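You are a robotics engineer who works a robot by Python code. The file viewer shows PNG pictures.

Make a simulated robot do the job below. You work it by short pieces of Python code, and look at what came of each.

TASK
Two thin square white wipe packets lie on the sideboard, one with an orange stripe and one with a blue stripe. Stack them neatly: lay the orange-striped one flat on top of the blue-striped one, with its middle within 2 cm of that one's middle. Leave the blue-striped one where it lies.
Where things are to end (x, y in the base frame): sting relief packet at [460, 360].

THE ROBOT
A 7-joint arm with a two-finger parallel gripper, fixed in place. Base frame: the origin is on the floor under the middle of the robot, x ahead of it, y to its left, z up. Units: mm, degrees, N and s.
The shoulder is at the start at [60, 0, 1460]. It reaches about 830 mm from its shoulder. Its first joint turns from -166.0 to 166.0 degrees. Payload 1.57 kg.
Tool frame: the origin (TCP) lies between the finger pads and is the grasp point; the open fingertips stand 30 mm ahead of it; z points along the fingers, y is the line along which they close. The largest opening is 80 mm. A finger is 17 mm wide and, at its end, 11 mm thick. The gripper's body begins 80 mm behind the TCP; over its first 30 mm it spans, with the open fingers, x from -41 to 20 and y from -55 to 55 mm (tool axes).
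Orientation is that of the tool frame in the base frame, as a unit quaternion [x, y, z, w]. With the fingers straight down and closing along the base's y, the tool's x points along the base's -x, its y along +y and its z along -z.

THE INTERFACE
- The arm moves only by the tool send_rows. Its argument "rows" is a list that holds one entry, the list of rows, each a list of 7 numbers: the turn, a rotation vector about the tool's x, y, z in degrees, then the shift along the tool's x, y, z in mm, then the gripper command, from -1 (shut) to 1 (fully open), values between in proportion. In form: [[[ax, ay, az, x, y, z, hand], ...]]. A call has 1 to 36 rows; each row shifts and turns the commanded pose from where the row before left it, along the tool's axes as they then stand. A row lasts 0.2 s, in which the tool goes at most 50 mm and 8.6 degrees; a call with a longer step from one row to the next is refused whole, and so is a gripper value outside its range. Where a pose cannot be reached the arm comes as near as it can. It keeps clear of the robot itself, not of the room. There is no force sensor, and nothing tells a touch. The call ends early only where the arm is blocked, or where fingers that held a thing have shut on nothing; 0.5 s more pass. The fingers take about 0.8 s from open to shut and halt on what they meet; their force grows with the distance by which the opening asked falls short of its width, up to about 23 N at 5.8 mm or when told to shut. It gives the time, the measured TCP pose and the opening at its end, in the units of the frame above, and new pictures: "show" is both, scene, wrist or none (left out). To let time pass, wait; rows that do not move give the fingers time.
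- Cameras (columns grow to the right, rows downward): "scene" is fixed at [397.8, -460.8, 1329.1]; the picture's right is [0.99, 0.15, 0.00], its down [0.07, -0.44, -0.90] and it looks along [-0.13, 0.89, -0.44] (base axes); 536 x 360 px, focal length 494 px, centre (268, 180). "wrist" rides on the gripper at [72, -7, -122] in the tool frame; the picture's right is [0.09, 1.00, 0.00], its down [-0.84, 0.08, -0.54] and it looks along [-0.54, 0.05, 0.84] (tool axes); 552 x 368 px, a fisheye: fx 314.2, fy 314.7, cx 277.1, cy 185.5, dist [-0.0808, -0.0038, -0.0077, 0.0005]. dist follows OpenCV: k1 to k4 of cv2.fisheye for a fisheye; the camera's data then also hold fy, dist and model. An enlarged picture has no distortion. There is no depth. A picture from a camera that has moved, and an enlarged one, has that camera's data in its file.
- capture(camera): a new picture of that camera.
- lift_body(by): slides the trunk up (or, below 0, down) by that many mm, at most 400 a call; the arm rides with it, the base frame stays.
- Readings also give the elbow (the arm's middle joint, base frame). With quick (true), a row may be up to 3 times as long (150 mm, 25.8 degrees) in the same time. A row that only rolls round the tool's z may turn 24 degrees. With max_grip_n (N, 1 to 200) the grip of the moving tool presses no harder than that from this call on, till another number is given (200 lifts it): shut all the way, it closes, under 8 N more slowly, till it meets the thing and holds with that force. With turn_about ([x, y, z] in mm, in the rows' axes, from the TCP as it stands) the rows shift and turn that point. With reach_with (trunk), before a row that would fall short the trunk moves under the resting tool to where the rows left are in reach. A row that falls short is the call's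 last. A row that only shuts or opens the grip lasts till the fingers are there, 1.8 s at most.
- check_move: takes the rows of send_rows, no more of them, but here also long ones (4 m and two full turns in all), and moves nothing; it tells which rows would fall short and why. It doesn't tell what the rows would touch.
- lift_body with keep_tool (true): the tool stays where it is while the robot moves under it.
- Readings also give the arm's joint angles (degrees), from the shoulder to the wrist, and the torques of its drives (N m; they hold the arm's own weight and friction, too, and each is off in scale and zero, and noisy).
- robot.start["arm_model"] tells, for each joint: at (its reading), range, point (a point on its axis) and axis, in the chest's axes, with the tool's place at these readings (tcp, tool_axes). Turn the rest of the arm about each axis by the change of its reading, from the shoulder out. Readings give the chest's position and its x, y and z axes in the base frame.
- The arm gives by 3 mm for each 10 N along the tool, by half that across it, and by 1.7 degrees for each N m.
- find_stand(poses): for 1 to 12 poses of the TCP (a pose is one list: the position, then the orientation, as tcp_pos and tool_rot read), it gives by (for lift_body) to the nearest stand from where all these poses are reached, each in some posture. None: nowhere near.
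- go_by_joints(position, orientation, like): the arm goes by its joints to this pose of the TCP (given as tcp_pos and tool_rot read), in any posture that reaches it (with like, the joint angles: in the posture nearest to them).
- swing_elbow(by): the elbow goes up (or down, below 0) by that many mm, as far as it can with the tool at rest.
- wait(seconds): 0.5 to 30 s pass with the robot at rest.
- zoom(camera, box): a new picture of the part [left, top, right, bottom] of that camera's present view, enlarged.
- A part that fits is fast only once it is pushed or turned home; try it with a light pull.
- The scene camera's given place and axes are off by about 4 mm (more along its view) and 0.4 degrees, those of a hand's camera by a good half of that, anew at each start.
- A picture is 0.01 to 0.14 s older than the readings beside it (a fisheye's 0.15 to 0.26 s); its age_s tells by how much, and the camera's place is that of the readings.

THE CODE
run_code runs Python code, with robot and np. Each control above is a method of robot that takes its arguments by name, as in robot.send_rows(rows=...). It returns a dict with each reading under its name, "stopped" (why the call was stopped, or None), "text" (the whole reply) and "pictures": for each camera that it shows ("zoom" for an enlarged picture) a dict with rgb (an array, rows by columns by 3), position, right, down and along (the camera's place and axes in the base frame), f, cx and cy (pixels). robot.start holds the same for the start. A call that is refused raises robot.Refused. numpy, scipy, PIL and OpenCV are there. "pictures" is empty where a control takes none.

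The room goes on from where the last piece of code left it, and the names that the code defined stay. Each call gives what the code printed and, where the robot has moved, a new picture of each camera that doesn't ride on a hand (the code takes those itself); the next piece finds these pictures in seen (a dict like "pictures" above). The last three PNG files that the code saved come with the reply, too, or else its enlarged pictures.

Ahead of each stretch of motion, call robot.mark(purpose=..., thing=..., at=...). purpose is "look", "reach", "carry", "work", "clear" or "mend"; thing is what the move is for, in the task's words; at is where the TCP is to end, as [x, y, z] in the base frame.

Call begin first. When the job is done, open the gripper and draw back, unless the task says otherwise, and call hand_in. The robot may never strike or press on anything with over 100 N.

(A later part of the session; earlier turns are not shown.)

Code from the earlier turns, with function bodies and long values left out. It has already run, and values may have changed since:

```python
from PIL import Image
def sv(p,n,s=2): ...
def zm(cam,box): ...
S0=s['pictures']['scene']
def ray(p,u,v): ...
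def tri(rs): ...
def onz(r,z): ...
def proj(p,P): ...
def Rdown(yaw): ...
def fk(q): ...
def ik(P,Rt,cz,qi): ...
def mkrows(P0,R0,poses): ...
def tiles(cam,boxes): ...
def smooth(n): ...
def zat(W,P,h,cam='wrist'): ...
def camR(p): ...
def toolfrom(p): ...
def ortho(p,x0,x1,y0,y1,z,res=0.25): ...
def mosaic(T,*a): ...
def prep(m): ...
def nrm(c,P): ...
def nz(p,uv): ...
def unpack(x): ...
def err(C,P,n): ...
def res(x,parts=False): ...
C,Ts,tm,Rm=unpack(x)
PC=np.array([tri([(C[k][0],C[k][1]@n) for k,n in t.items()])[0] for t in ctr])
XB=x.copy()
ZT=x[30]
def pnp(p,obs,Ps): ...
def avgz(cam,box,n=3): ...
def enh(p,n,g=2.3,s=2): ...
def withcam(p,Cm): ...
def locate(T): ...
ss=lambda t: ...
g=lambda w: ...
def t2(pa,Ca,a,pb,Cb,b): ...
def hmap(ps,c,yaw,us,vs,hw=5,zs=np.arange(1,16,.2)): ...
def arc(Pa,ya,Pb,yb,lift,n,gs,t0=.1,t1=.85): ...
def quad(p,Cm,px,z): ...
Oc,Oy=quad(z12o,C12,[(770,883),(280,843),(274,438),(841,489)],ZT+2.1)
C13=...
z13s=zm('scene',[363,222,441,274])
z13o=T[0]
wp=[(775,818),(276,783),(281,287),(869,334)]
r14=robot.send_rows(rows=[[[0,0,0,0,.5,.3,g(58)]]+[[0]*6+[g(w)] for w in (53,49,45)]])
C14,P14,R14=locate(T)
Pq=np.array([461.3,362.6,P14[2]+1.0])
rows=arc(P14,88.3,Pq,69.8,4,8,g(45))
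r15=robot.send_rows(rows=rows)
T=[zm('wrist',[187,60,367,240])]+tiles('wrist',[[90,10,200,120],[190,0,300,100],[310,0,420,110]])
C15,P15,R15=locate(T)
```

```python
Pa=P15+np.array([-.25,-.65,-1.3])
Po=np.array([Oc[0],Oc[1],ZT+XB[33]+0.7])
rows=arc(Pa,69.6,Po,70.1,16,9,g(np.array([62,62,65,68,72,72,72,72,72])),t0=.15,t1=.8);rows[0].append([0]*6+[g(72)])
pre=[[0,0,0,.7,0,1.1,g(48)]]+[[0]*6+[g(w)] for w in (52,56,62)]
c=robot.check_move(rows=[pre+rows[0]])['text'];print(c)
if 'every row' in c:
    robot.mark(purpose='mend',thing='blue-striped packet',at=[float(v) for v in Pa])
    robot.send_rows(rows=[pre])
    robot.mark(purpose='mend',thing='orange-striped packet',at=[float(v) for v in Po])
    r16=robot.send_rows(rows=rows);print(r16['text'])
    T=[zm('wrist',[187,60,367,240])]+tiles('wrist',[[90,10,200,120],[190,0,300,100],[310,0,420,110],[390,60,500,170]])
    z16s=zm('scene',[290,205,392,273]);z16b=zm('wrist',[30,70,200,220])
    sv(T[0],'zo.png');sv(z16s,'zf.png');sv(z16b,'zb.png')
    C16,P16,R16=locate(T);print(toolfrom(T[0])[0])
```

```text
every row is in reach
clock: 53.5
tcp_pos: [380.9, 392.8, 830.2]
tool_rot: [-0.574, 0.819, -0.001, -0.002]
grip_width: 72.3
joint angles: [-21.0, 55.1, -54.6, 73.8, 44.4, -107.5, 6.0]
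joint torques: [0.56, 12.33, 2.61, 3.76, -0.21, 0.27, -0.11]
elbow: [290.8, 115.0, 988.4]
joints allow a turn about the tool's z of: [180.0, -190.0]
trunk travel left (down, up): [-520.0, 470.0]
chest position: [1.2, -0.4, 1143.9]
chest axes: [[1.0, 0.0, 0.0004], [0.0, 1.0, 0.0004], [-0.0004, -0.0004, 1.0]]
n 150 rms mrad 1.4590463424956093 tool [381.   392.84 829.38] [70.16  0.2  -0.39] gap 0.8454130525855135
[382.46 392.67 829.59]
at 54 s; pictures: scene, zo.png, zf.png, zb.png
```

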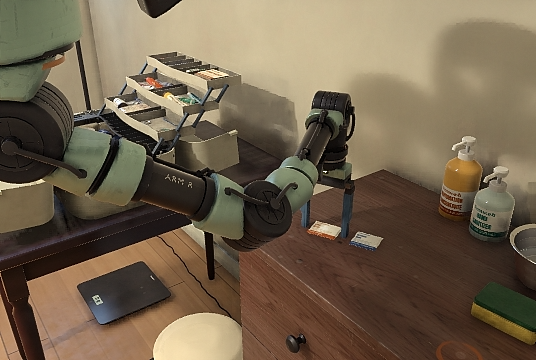

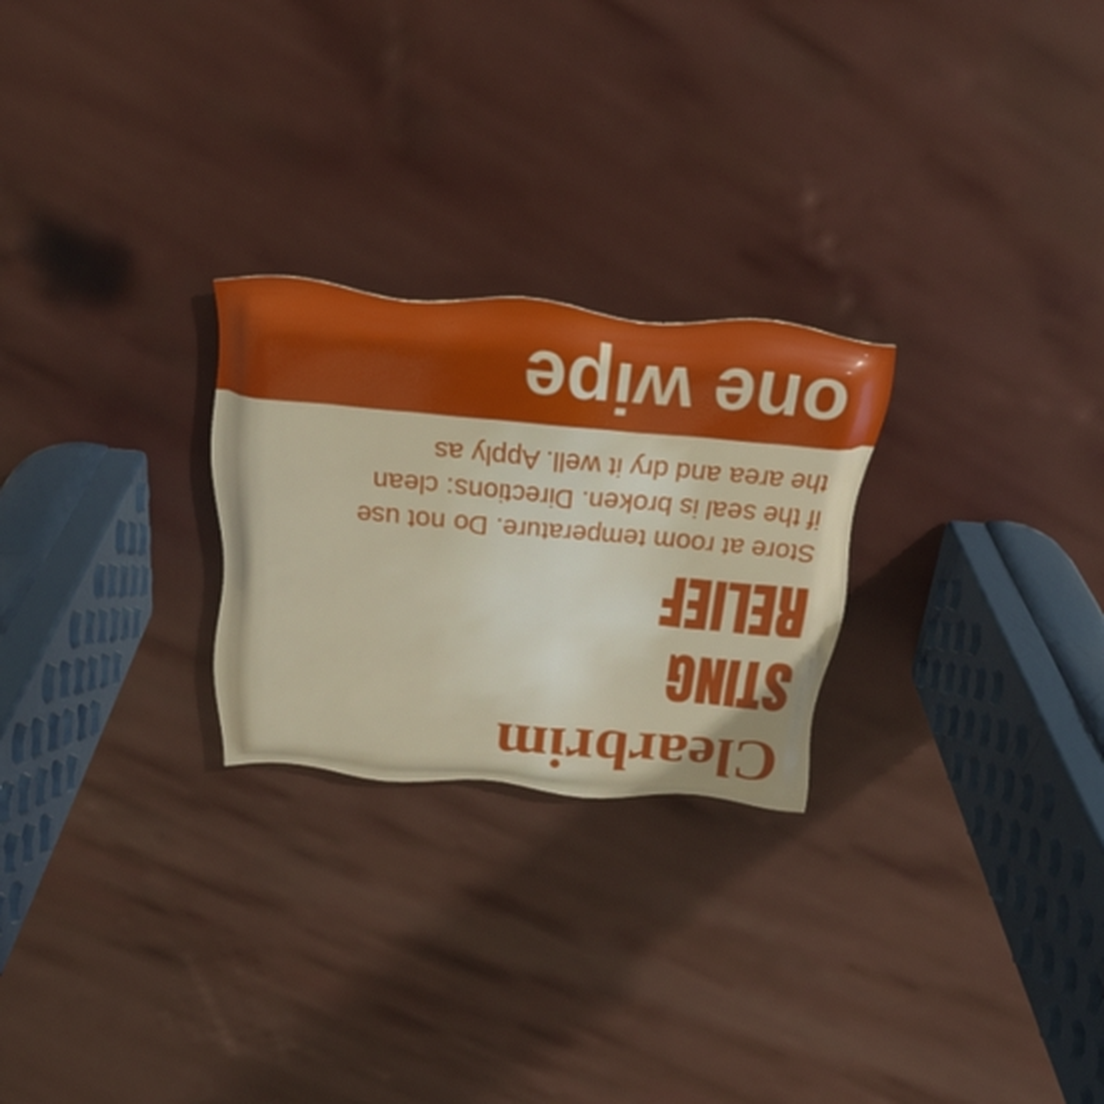

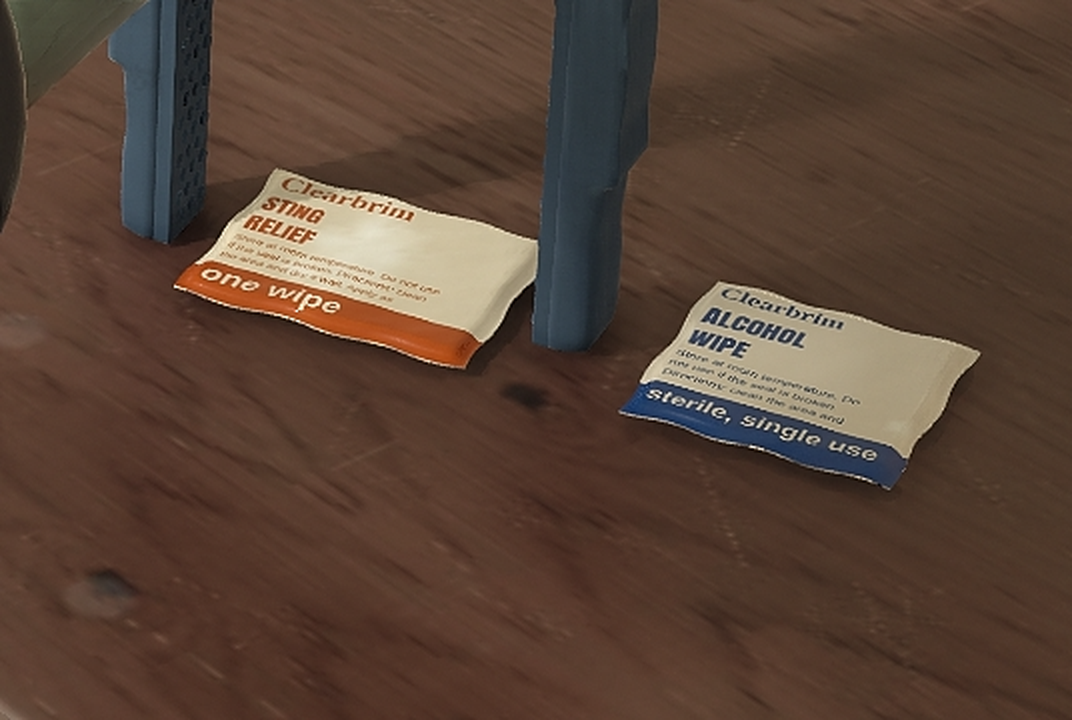

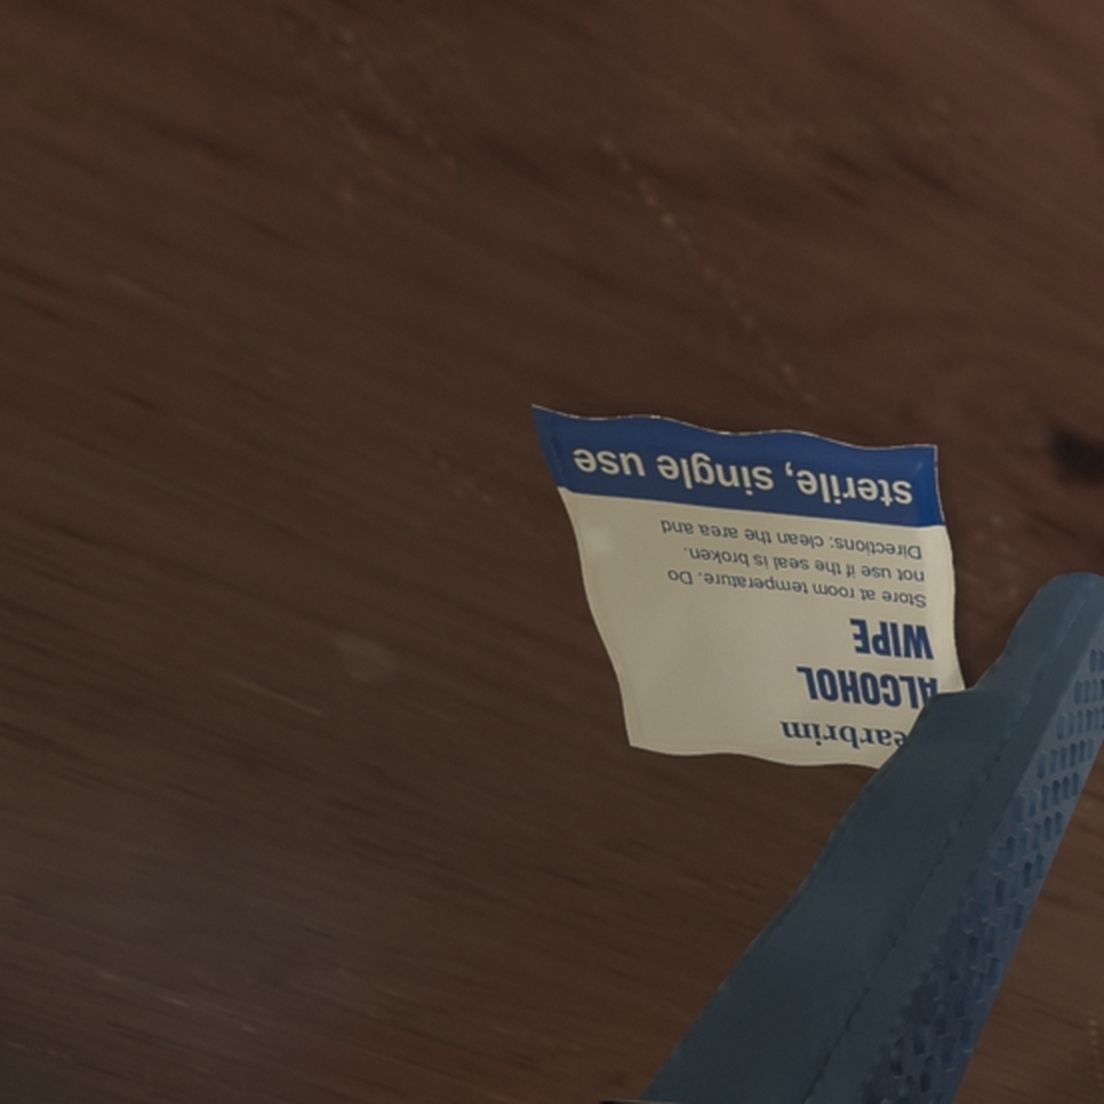

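```python
Bc,By=quad(z16s,C[0],[(718,282),(981,352),(891,488),(619,412)],ZT+2.2)
robot.mark(purpose='mend',thing='orange-striped packet',at=[float(v) for v in Po])
r17=robot.send_rows(rows=[[[0]*6+[g(w)] for w in (63,58,54,50)]]);print(r17['text'])
T=[zm('wrist',[187,60,367,240])]+tiles('wrist',[[90,10,200,120],[190,0,300,100],[310,0,420,110],[390,60,500,170]])
sv(T[0],'zo.png');sv(zm('scene',[290,205,392,273]),'zf.png')
C17,P17,R17=locate(T)
```

```text
[462.26 364.08 800.85] [50.97 50.66 70.01 68.84]
clock: 55.5
tcp_pos: [380.9, 392.8, 830.1]
tool_rot: [-0.574, 0.819, 0.0, 0.0]
grip_width: 49.7
joint angles: [-20.8, 54.9, -54.6, 74.2, 44.3, -107.4, 6.1]
joint torques: [0.19, 11.19, 1.98, 3.79, 0.02, 0.07, -0.05]
elbow: [290.1, 117.1, 988.6]
joints allow a turn about the tool's z of: [180.0, -190.0]
trunk travel left (down, up): [-520.0, 470.0]
chest position: [1.4, -0.3, 1143.8]
chest axes: [[1.0, 0.0, 0.0002], [0.0, 1.0, 0.0002], [-0.0002, -0.0002, 1.0]]
n 155 rms mrad 1.1570799884010152 tool [381.04 392.77 829.03] [70.19  0.16  0.08] gap 0.5018809930488715
at 56 s; pictures: scene, zo.png, zf.png
```

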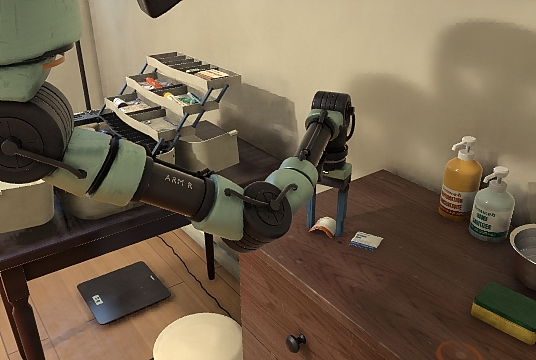

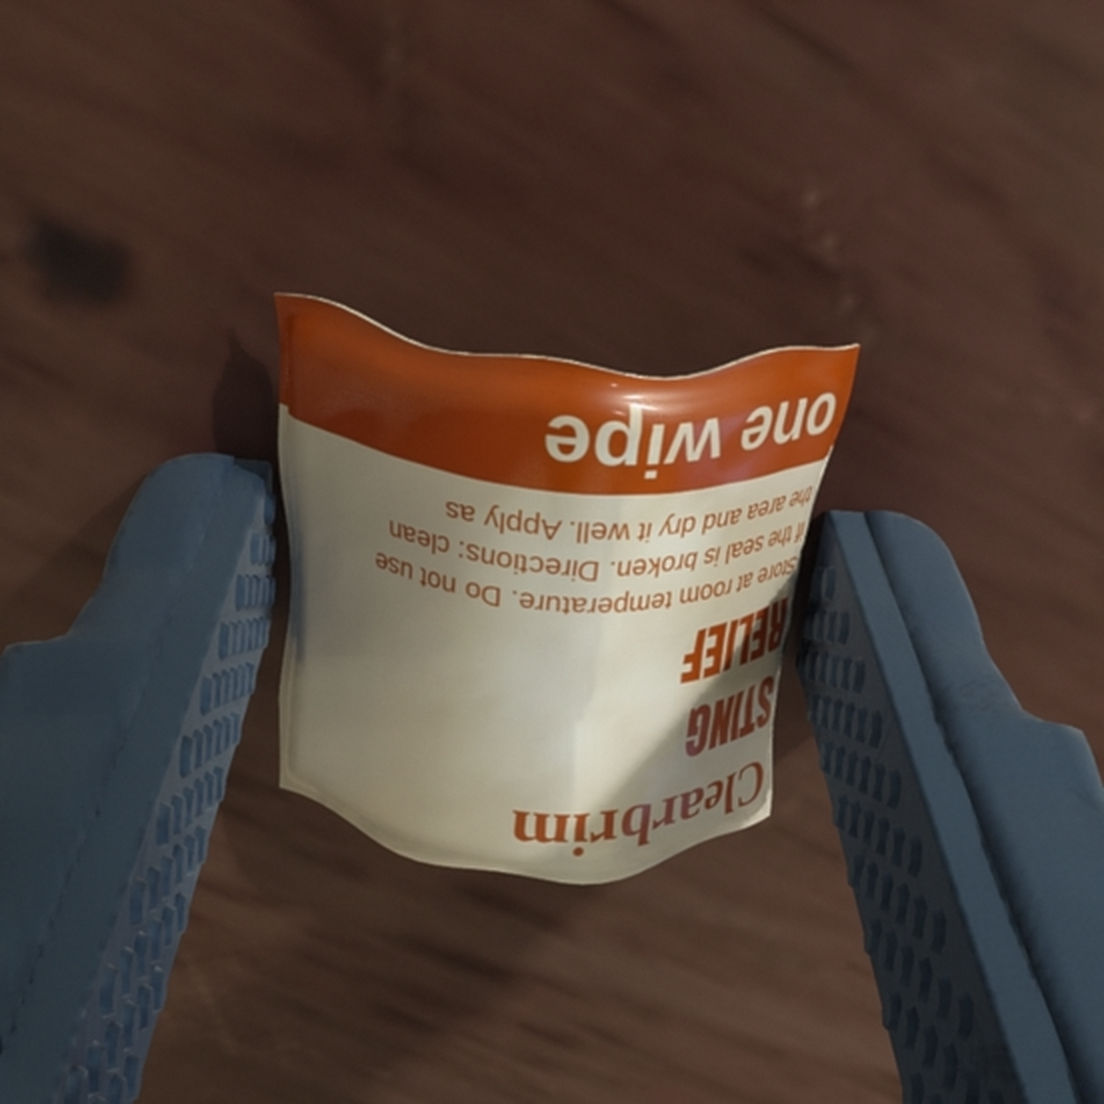

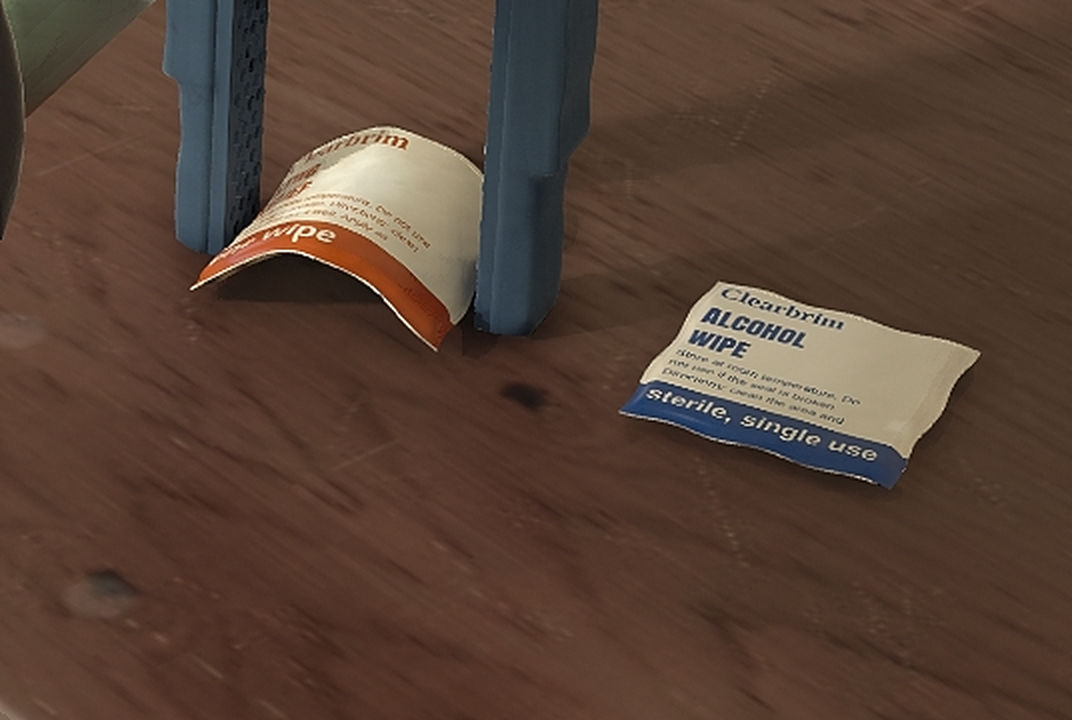

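```python
Pf=np.array([462.2,363.9,P17[2]+7.8])
rows=arc(P17,70.2,Pf,69.5,12,9,g(50),t0=.15,t1=.8);rows[0].append([0]*6+[g(50)])
robot.mark(purpose='carry',thing='orange-striped packet',at=[float(v) for v in Pf])
r18=robot.send_rows(rows=rows);print(r18['text'])
T=[zm('wrist',[187,60,367,240])]+tiles('wrist',[[90,10,200,120],[190,0,300,100],[310,0,420,110]])
sv(T[0],'zo.png');sv(zm('scene',[328,210,406,262]),'zf.png')
C18,P18,R18=locate(T)
```

```text
clock: 57.6
tcp_pos: [462.7, 363.8, 836.5]
tool_rot: [-0.567, 0.824, 0.0, -0.002]
grip_width: 49.0
joint angles: [-18.5, 60.9, -51.8, 60.2, 44.9, -103.3, -6.1]
joint torques: [0.52, 13.35, 2.28, 5.1, -0.09, 0.07, 0.01]
elbow: [311.2, 105.1, 1014.9]
joints allow a turn about the tool's z of: [200.0, -170.0]
trunk travel left (down, up): [-520.0, 470.0]
chest position: [1.5, -0.1, 1143.8]
chest axes: [[1.0, 0.0, 0.0], [0.0, 1.0, 0.0001], [0.0, -0.0001, 1.0]]
n 79 rms mrad 0.4096721658611658 tool [463.26 363.18 837.7 ] [69.26  0.23 -0.16] gap 9.16590812552215
at 58 s; pictures: scene, zo.png, zf.png
```

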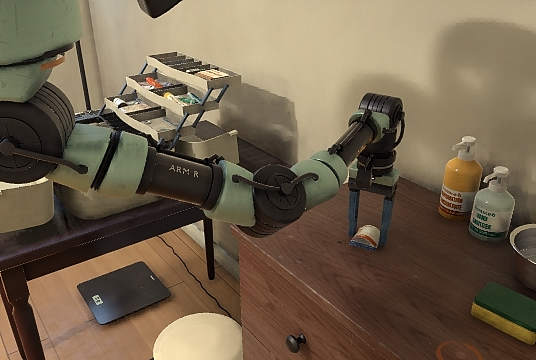

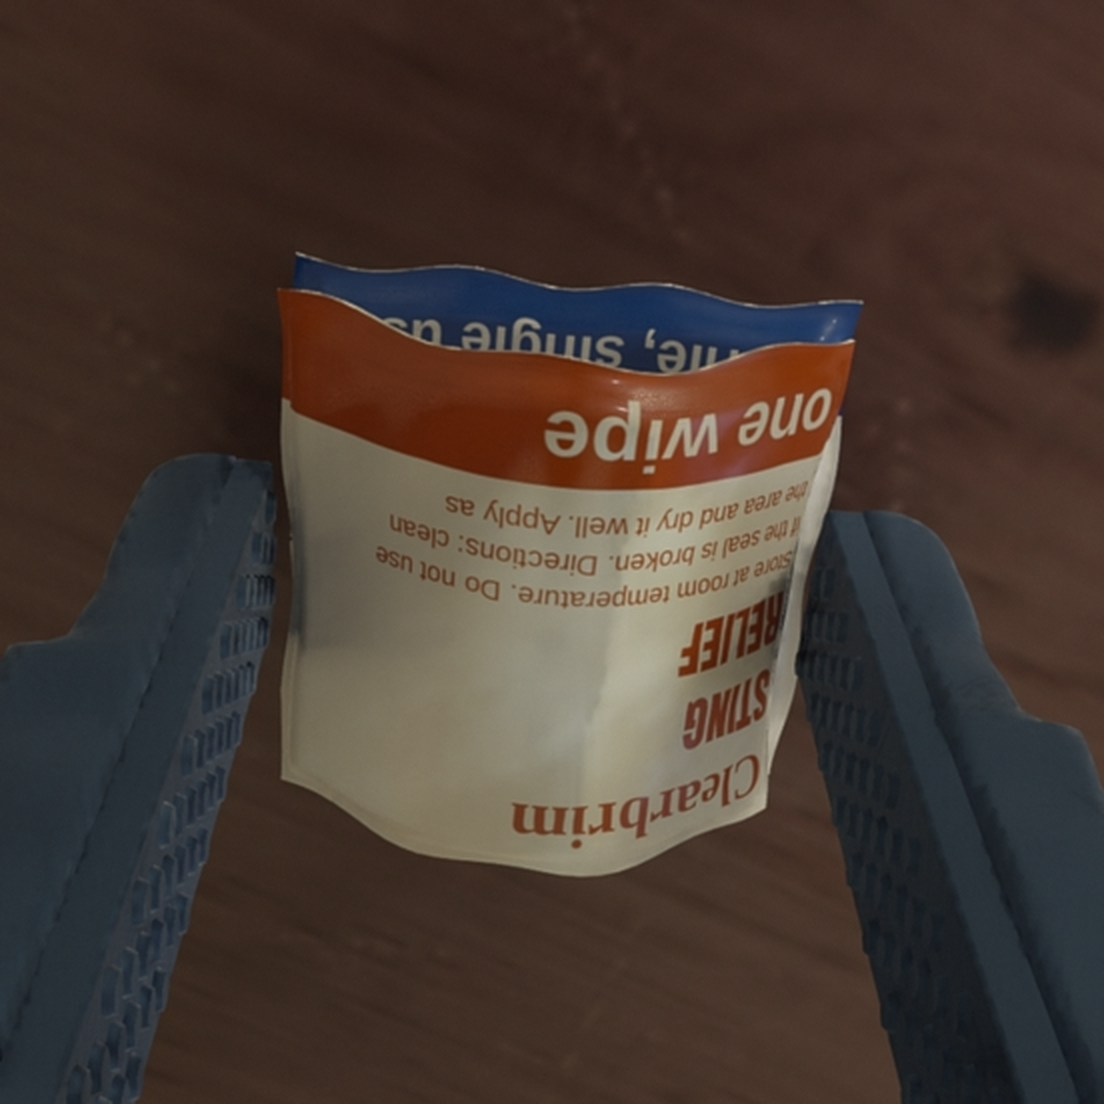

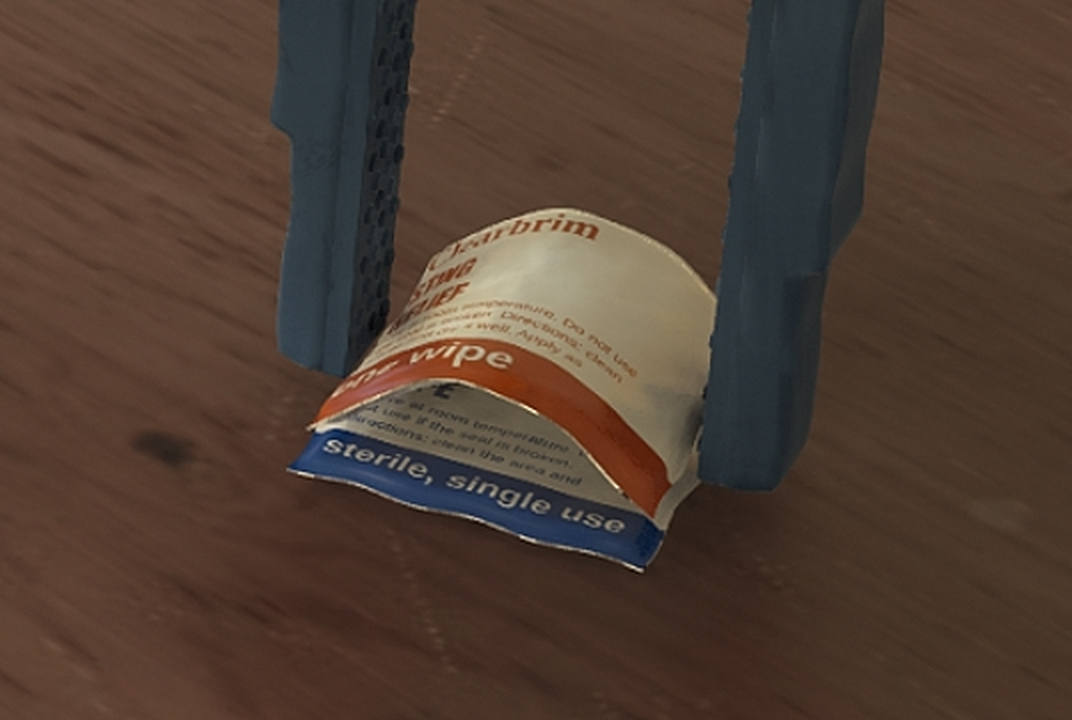

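```python
robot.mark(purpose='carry',thing='orange-striped packet',at=[462.3,363.5,835.8])
r19=robot.send_rows(rows=[[[0,0,0,0,.9,.4,g(54)],[0,0,0,0,0,.6,g(58)]]+[[0]*6+[g(w)] for w in (61.5,66,74)]]);print(r19['text'])
a=zm('wrist',[187,60,367,240]);b=zm('scene',[328,210,406,262]);sv(a,'zo.png');sv(b,'zf.png')
```

```text
clock: 64.0
tcp_pos: [462.3, 364.1, 836.3]
tool_rot: [-0.567, 0.824, 0.0, -0.002]
grip_width: 74.1
joint angles: [-18.5, 60.7, -51.8, 60.6, 44.9, -103.4, -6.0]
joint torques: [0.44, 13.93, 2.27, 4.78, -0.03, 0.07, -0.07]
elbow: [307.8, 107.9, 1012.1]
joints allow a turn about the tool's z of: [200.0, -170.0]
trunk travel left (down, up): [-520.0, 470.0]
chest position: [1.5, -0.1, 1143.8]
chest axes: [[1.0, 0.0, 0.0], [0.0, 1.0, 0.0], [0.0, 0.0, 1.0]]
at 64 s; pictures: scene, zo.png, zf.png
```

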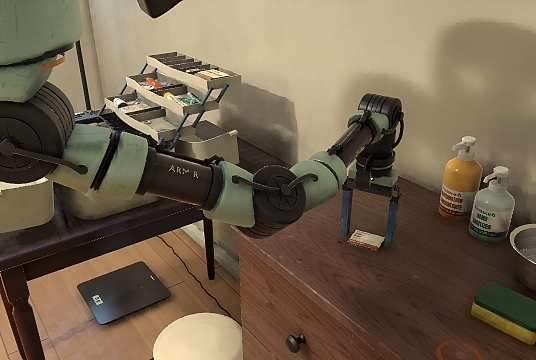

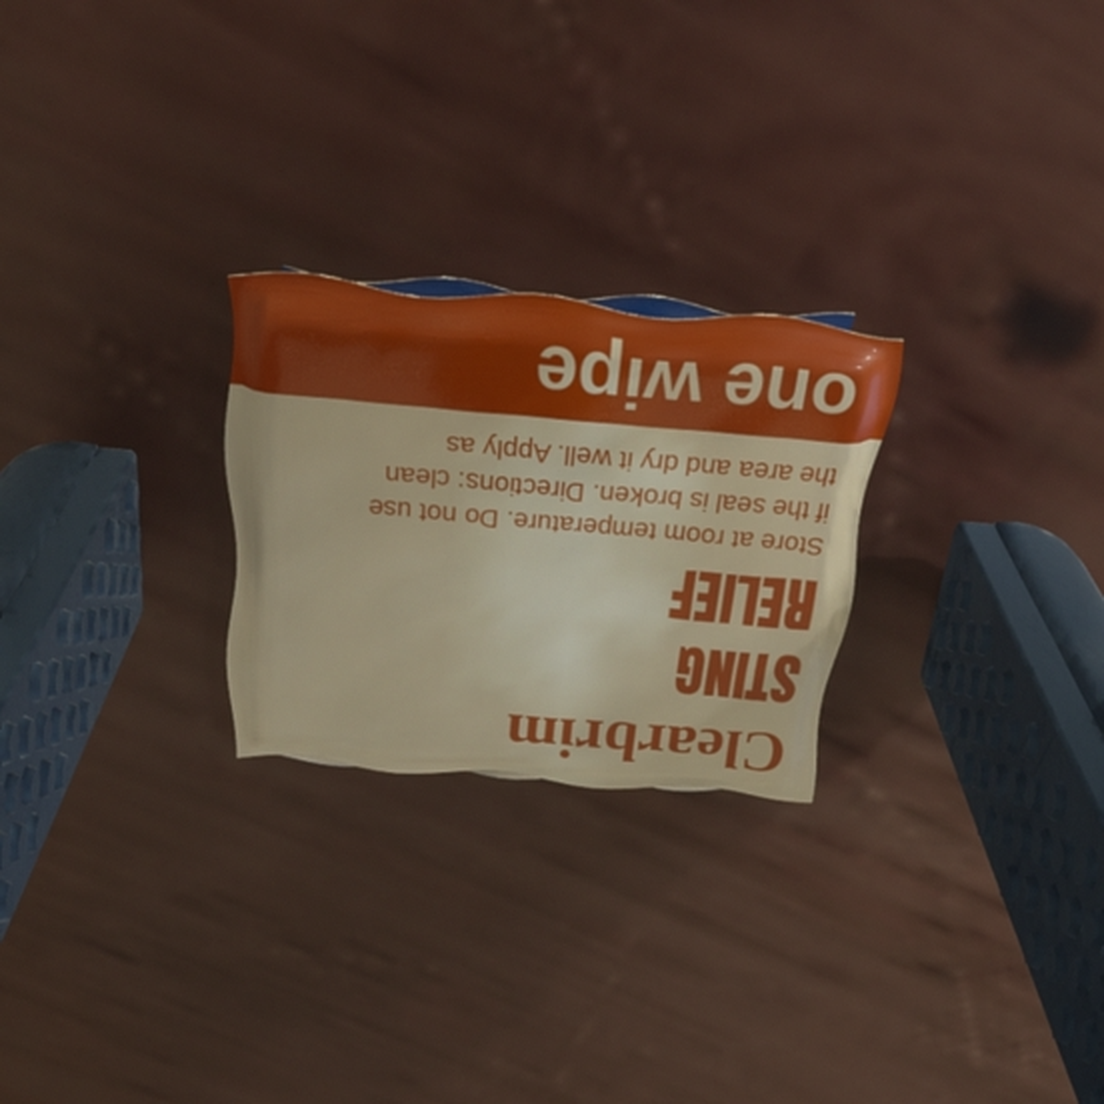

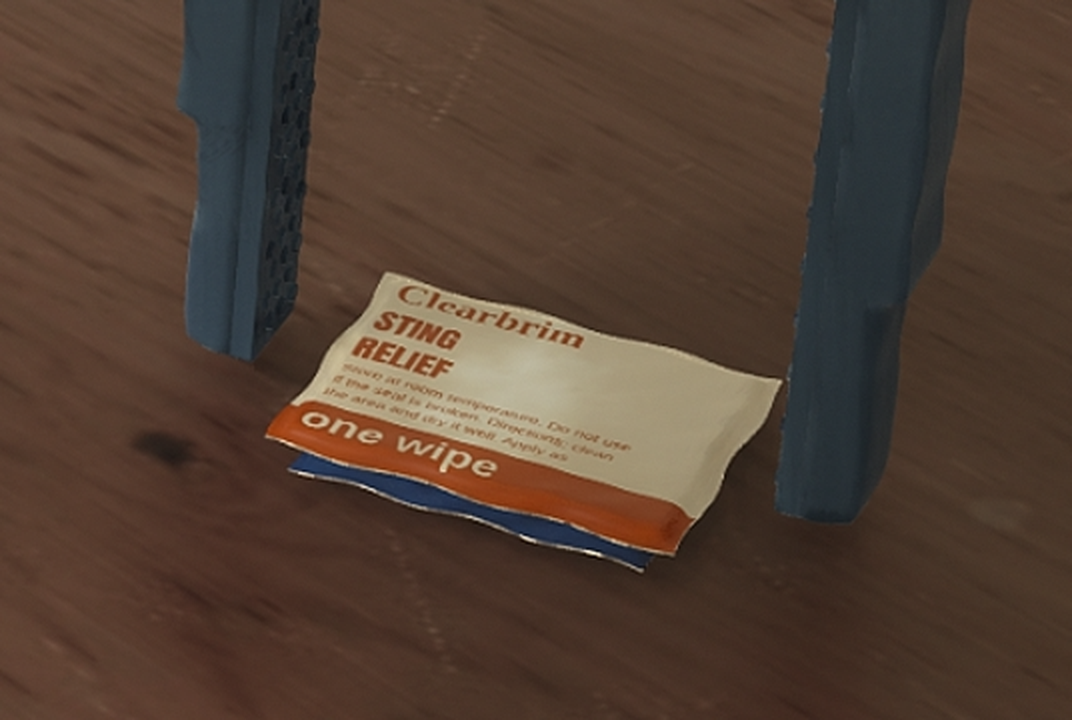

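```python
u=np.diff(np.r_[0,smooth(6)]);ub=np.diff(np.r_[0,ss((np.arange(1,7)/6-.3)/.7)])
rows=[[[0,0,0,float(20*b),0,float(-120*a),1] for a,b in zip(u,ub)]]
c=robot.check_move(rows=rows)['text'];print(c)
if 'every row' in c:
    robot.mark(purpose='clear',thing='orange-striped packet',at=[455,345,956])
    r20=robot.send_rows(rows=rows);print(r20['text'])
    W20=robot.capture(camera='wrist')['pictures']['wrist']
    z20o=zat(W20,[462,363,805],55);z20s=zm('scene',[336,221,396,261]);sv(z20o,'zo.png');sv(z20s,'zf.png');sv(W20,'w.png')
```

```text
every row is in reach
clock: 65.7
tcp_pos: [454.5, 346.0, 955.7]
tool_rot: [-0.567, 0.824, 0.0, -0.001]
grip_width: 80.0
joint angles: [-11.8, 74.5, -58.6, 70.1, 62.9, -112.4, 2.9]
joint torques: [0.0, 13.61, 3.39, 2.57, 0.0, 0.05, -0.07]
elbow: [342.2, 87.1, 1078.1]
joints allow a turn about the tool's z of: [170.0, -170.0]
trunk travel left (down, up): [-520.0, 470.0]
chest position: [1.5, -0.1, 1144.2]
chest axes: [[1.0, 0.0, 0.0], [0.0, 1.0, 0.0], [0.0, 0.0, 1.0]]
at 66 s; pictures: scene, zo.png, zf.png, w.png
```

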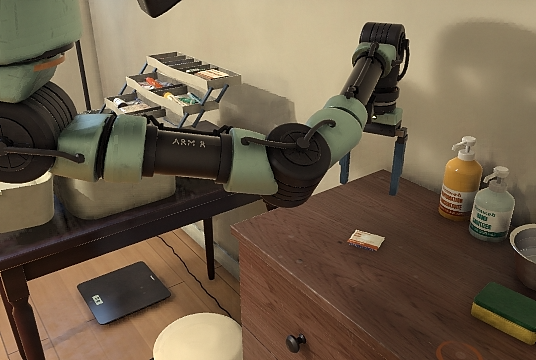

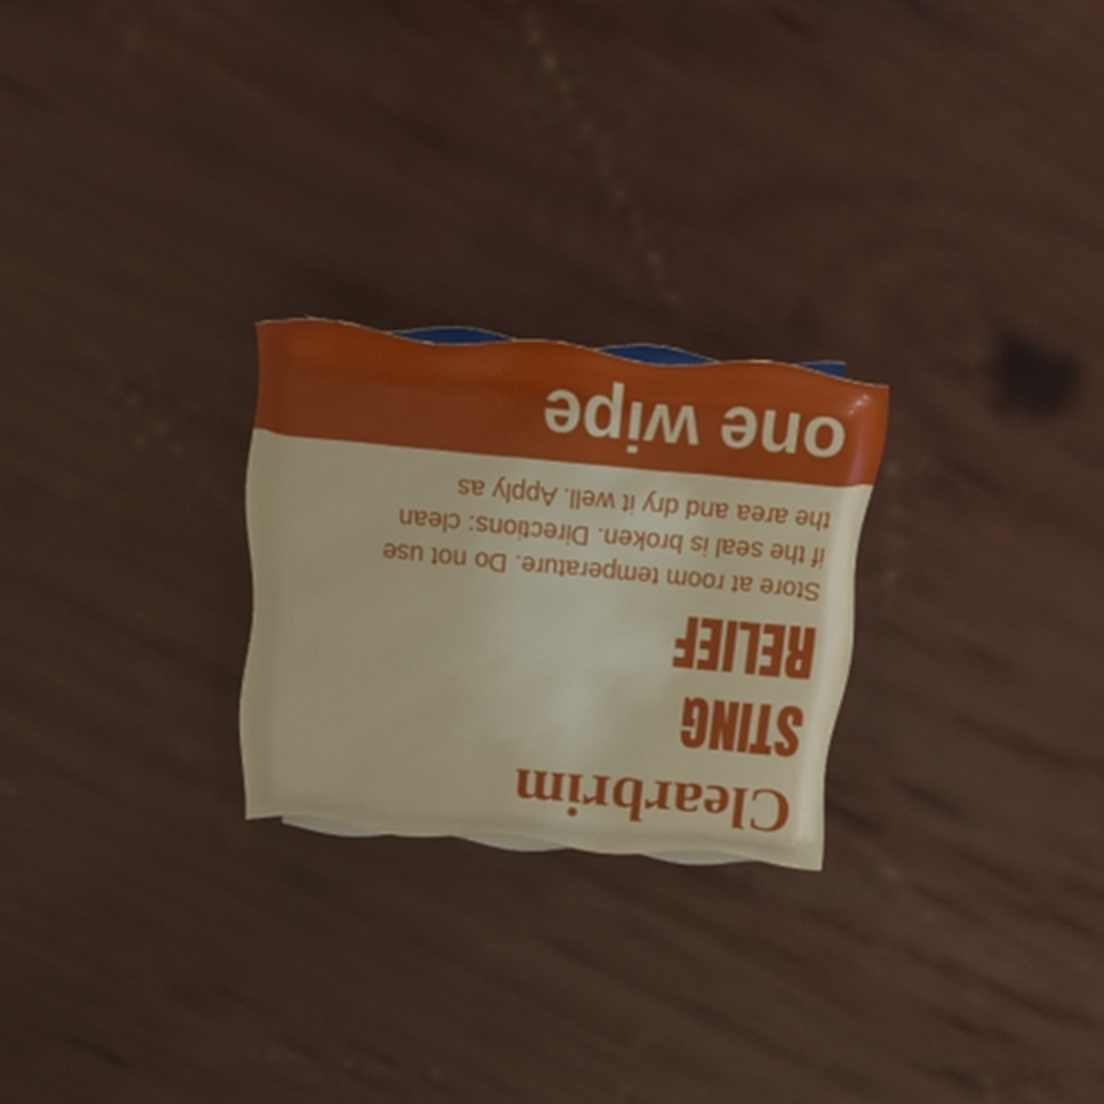

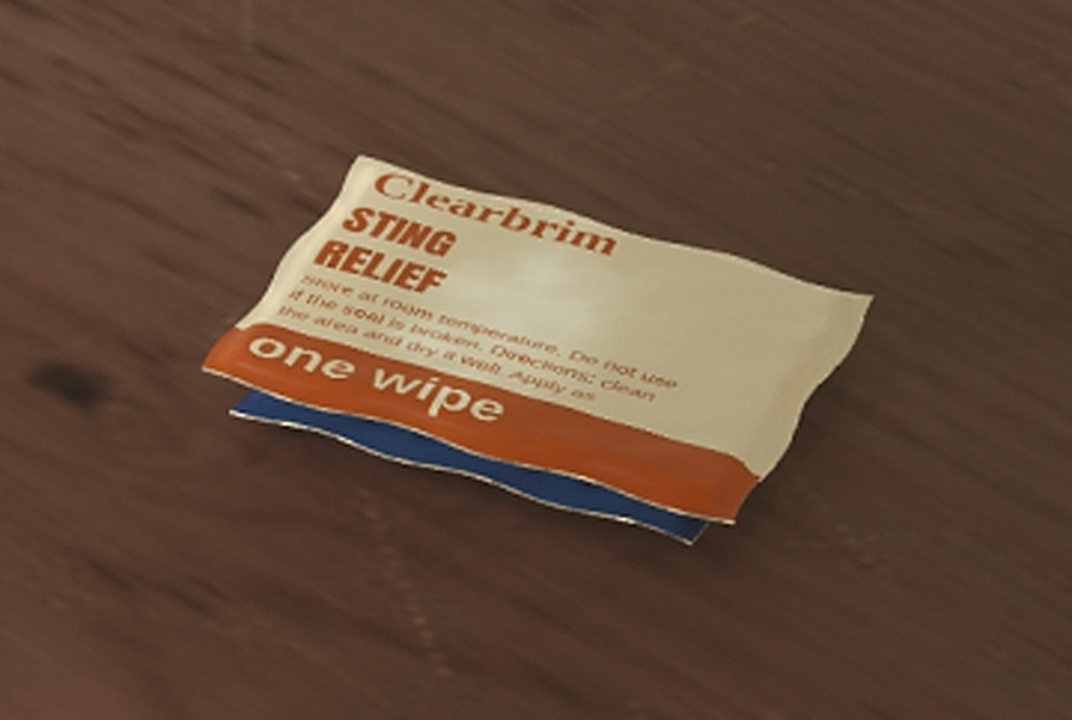

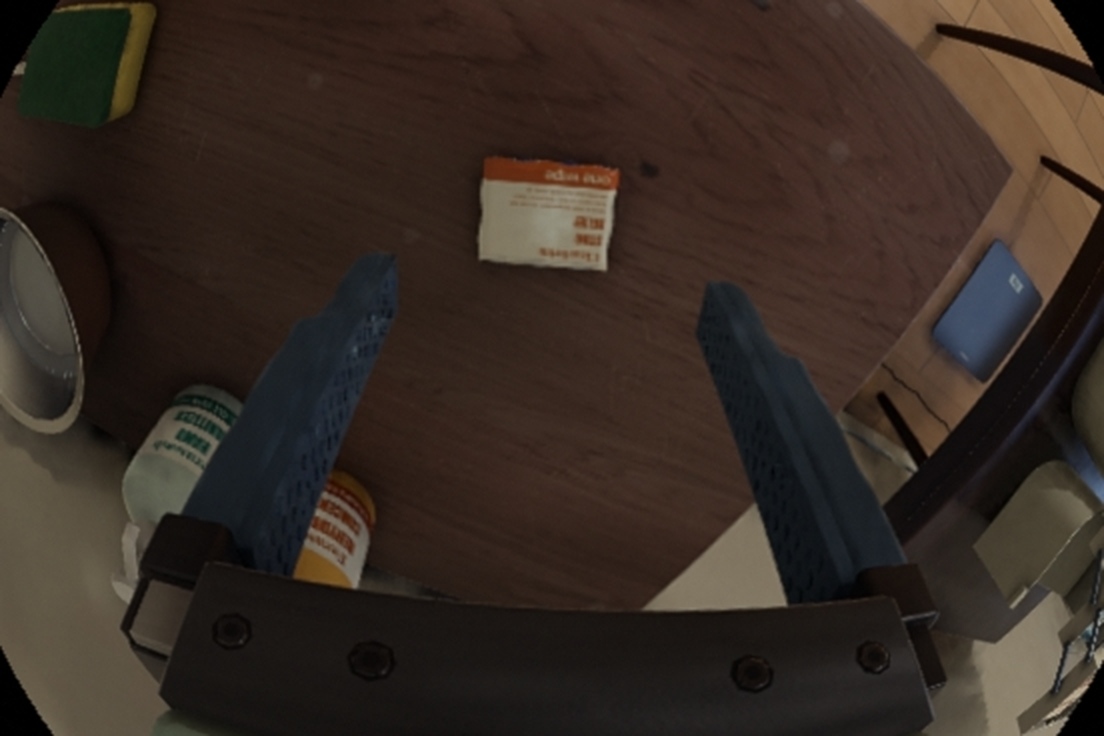

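```python
T=[zat(W20,[462,363,805],55)]+tiles('wrist',[[150,10,250,110],[230,0,330,80],[310,20,420,130]])
C20,P20,R20=locate(T)
Q=np.array([t2(z20s,C[0],a,z20o,C20,b) for a,b in zip([(357,155),(873,296),(735,523),(202,370)],[(822,870),(246,819),(255,322),(889,386)])]);print(Q,Q.mean(0))
for a,b,o_ in zip([(693,543),(229,412)],[(305,316),(846,361)],PC[6:8]): print(t2(z20s,C[0],a,z20o,C20,b),o_)
sv(zm('scene',[272,247,332,287]),'a.png');sv(zm('scene',[336,221,396,261]),'b.png')
S9=robot.capture(camera='scene')['pictures']['scene']
Image.fromarray(np.vstack([S0['rgb'],S9['rgb']])).resize((804,1080),Image.LANCZOS).save('c.png')
```

```text
n 272 rms mrad 0.2873613463192923 tool [455.56 345.88 954.09] [69.32  0.25 -0.04] gap 125.55875951174244
[[442.58 396.29   6.62   0.03]
 [497.55 375.14   6.74   0.04]
 [480.82 329.38   6.52   0.09]
 [425.83 350.7    6.3    0.05]] [461.69 362.88   6.55   0.05]
[476.88 330.88   2.61   0.16] [476.63 331.44 800.43]
[429.02 348.34   2.8    0.03] [429.17 348.42 800.54]
at 66 s; pictures: a.png, b.png, c.png
```

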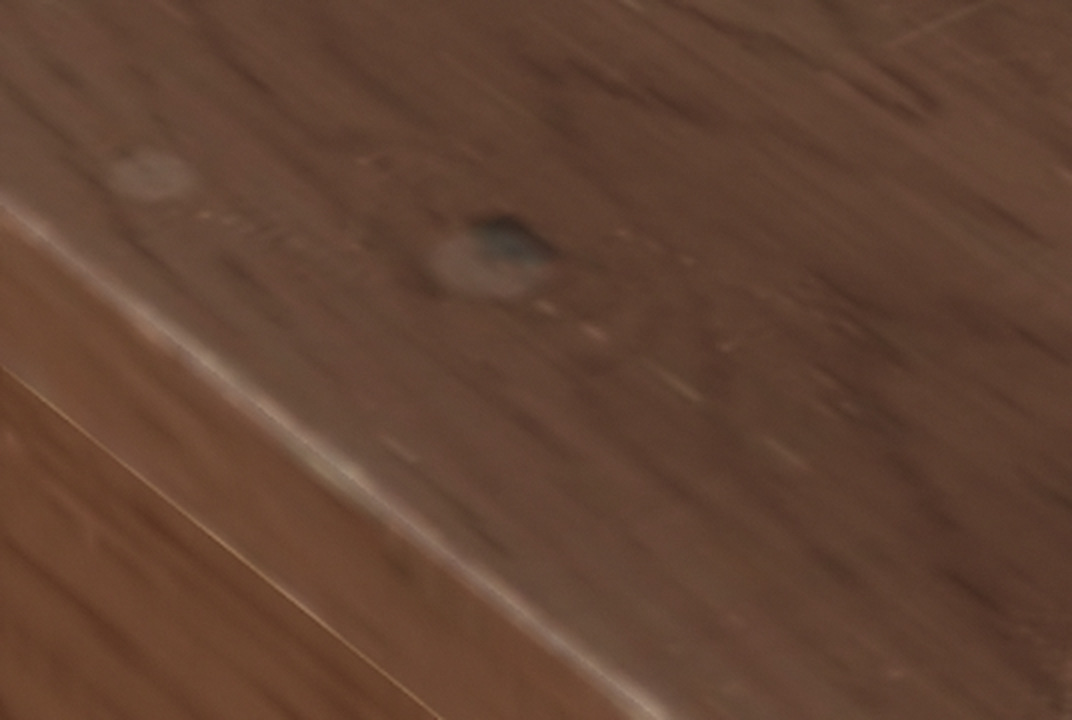

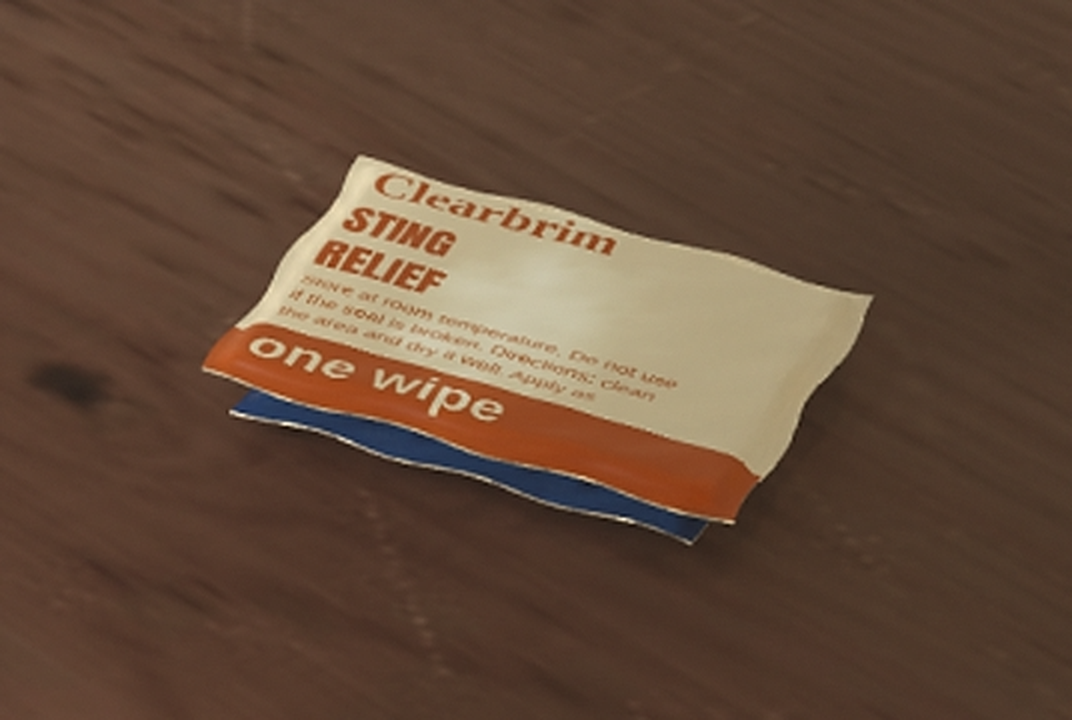

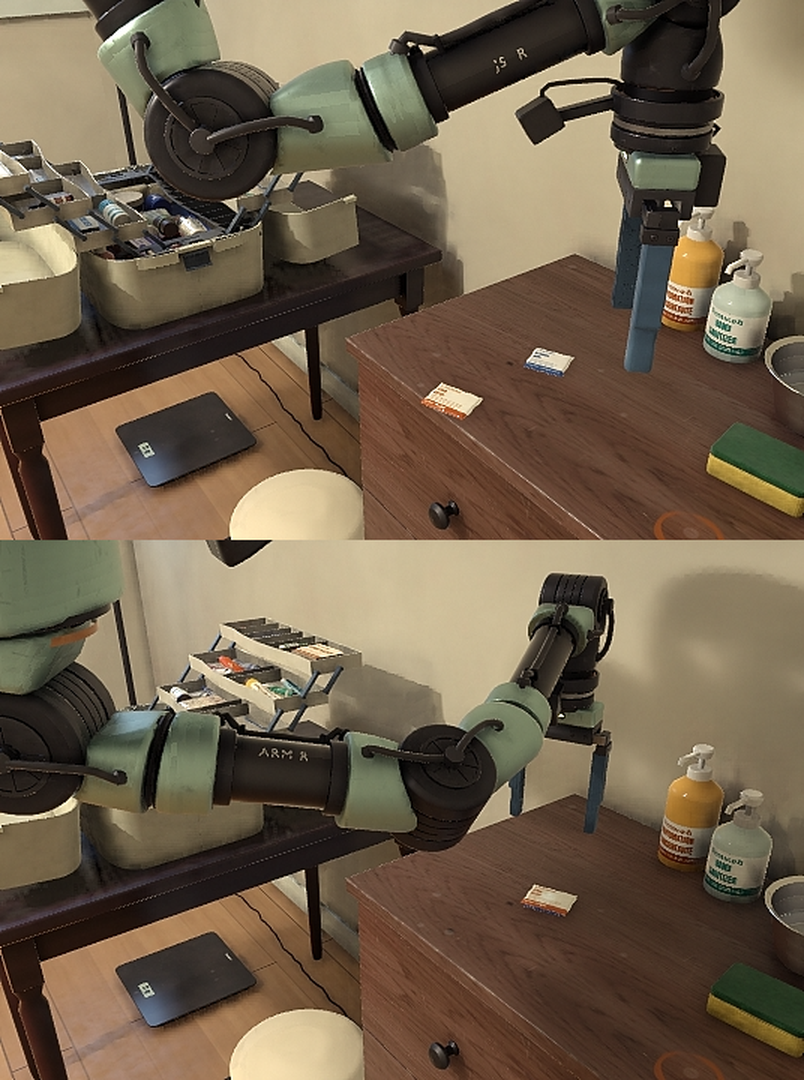

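Request:
hand_in()

```text
Handed in.
```

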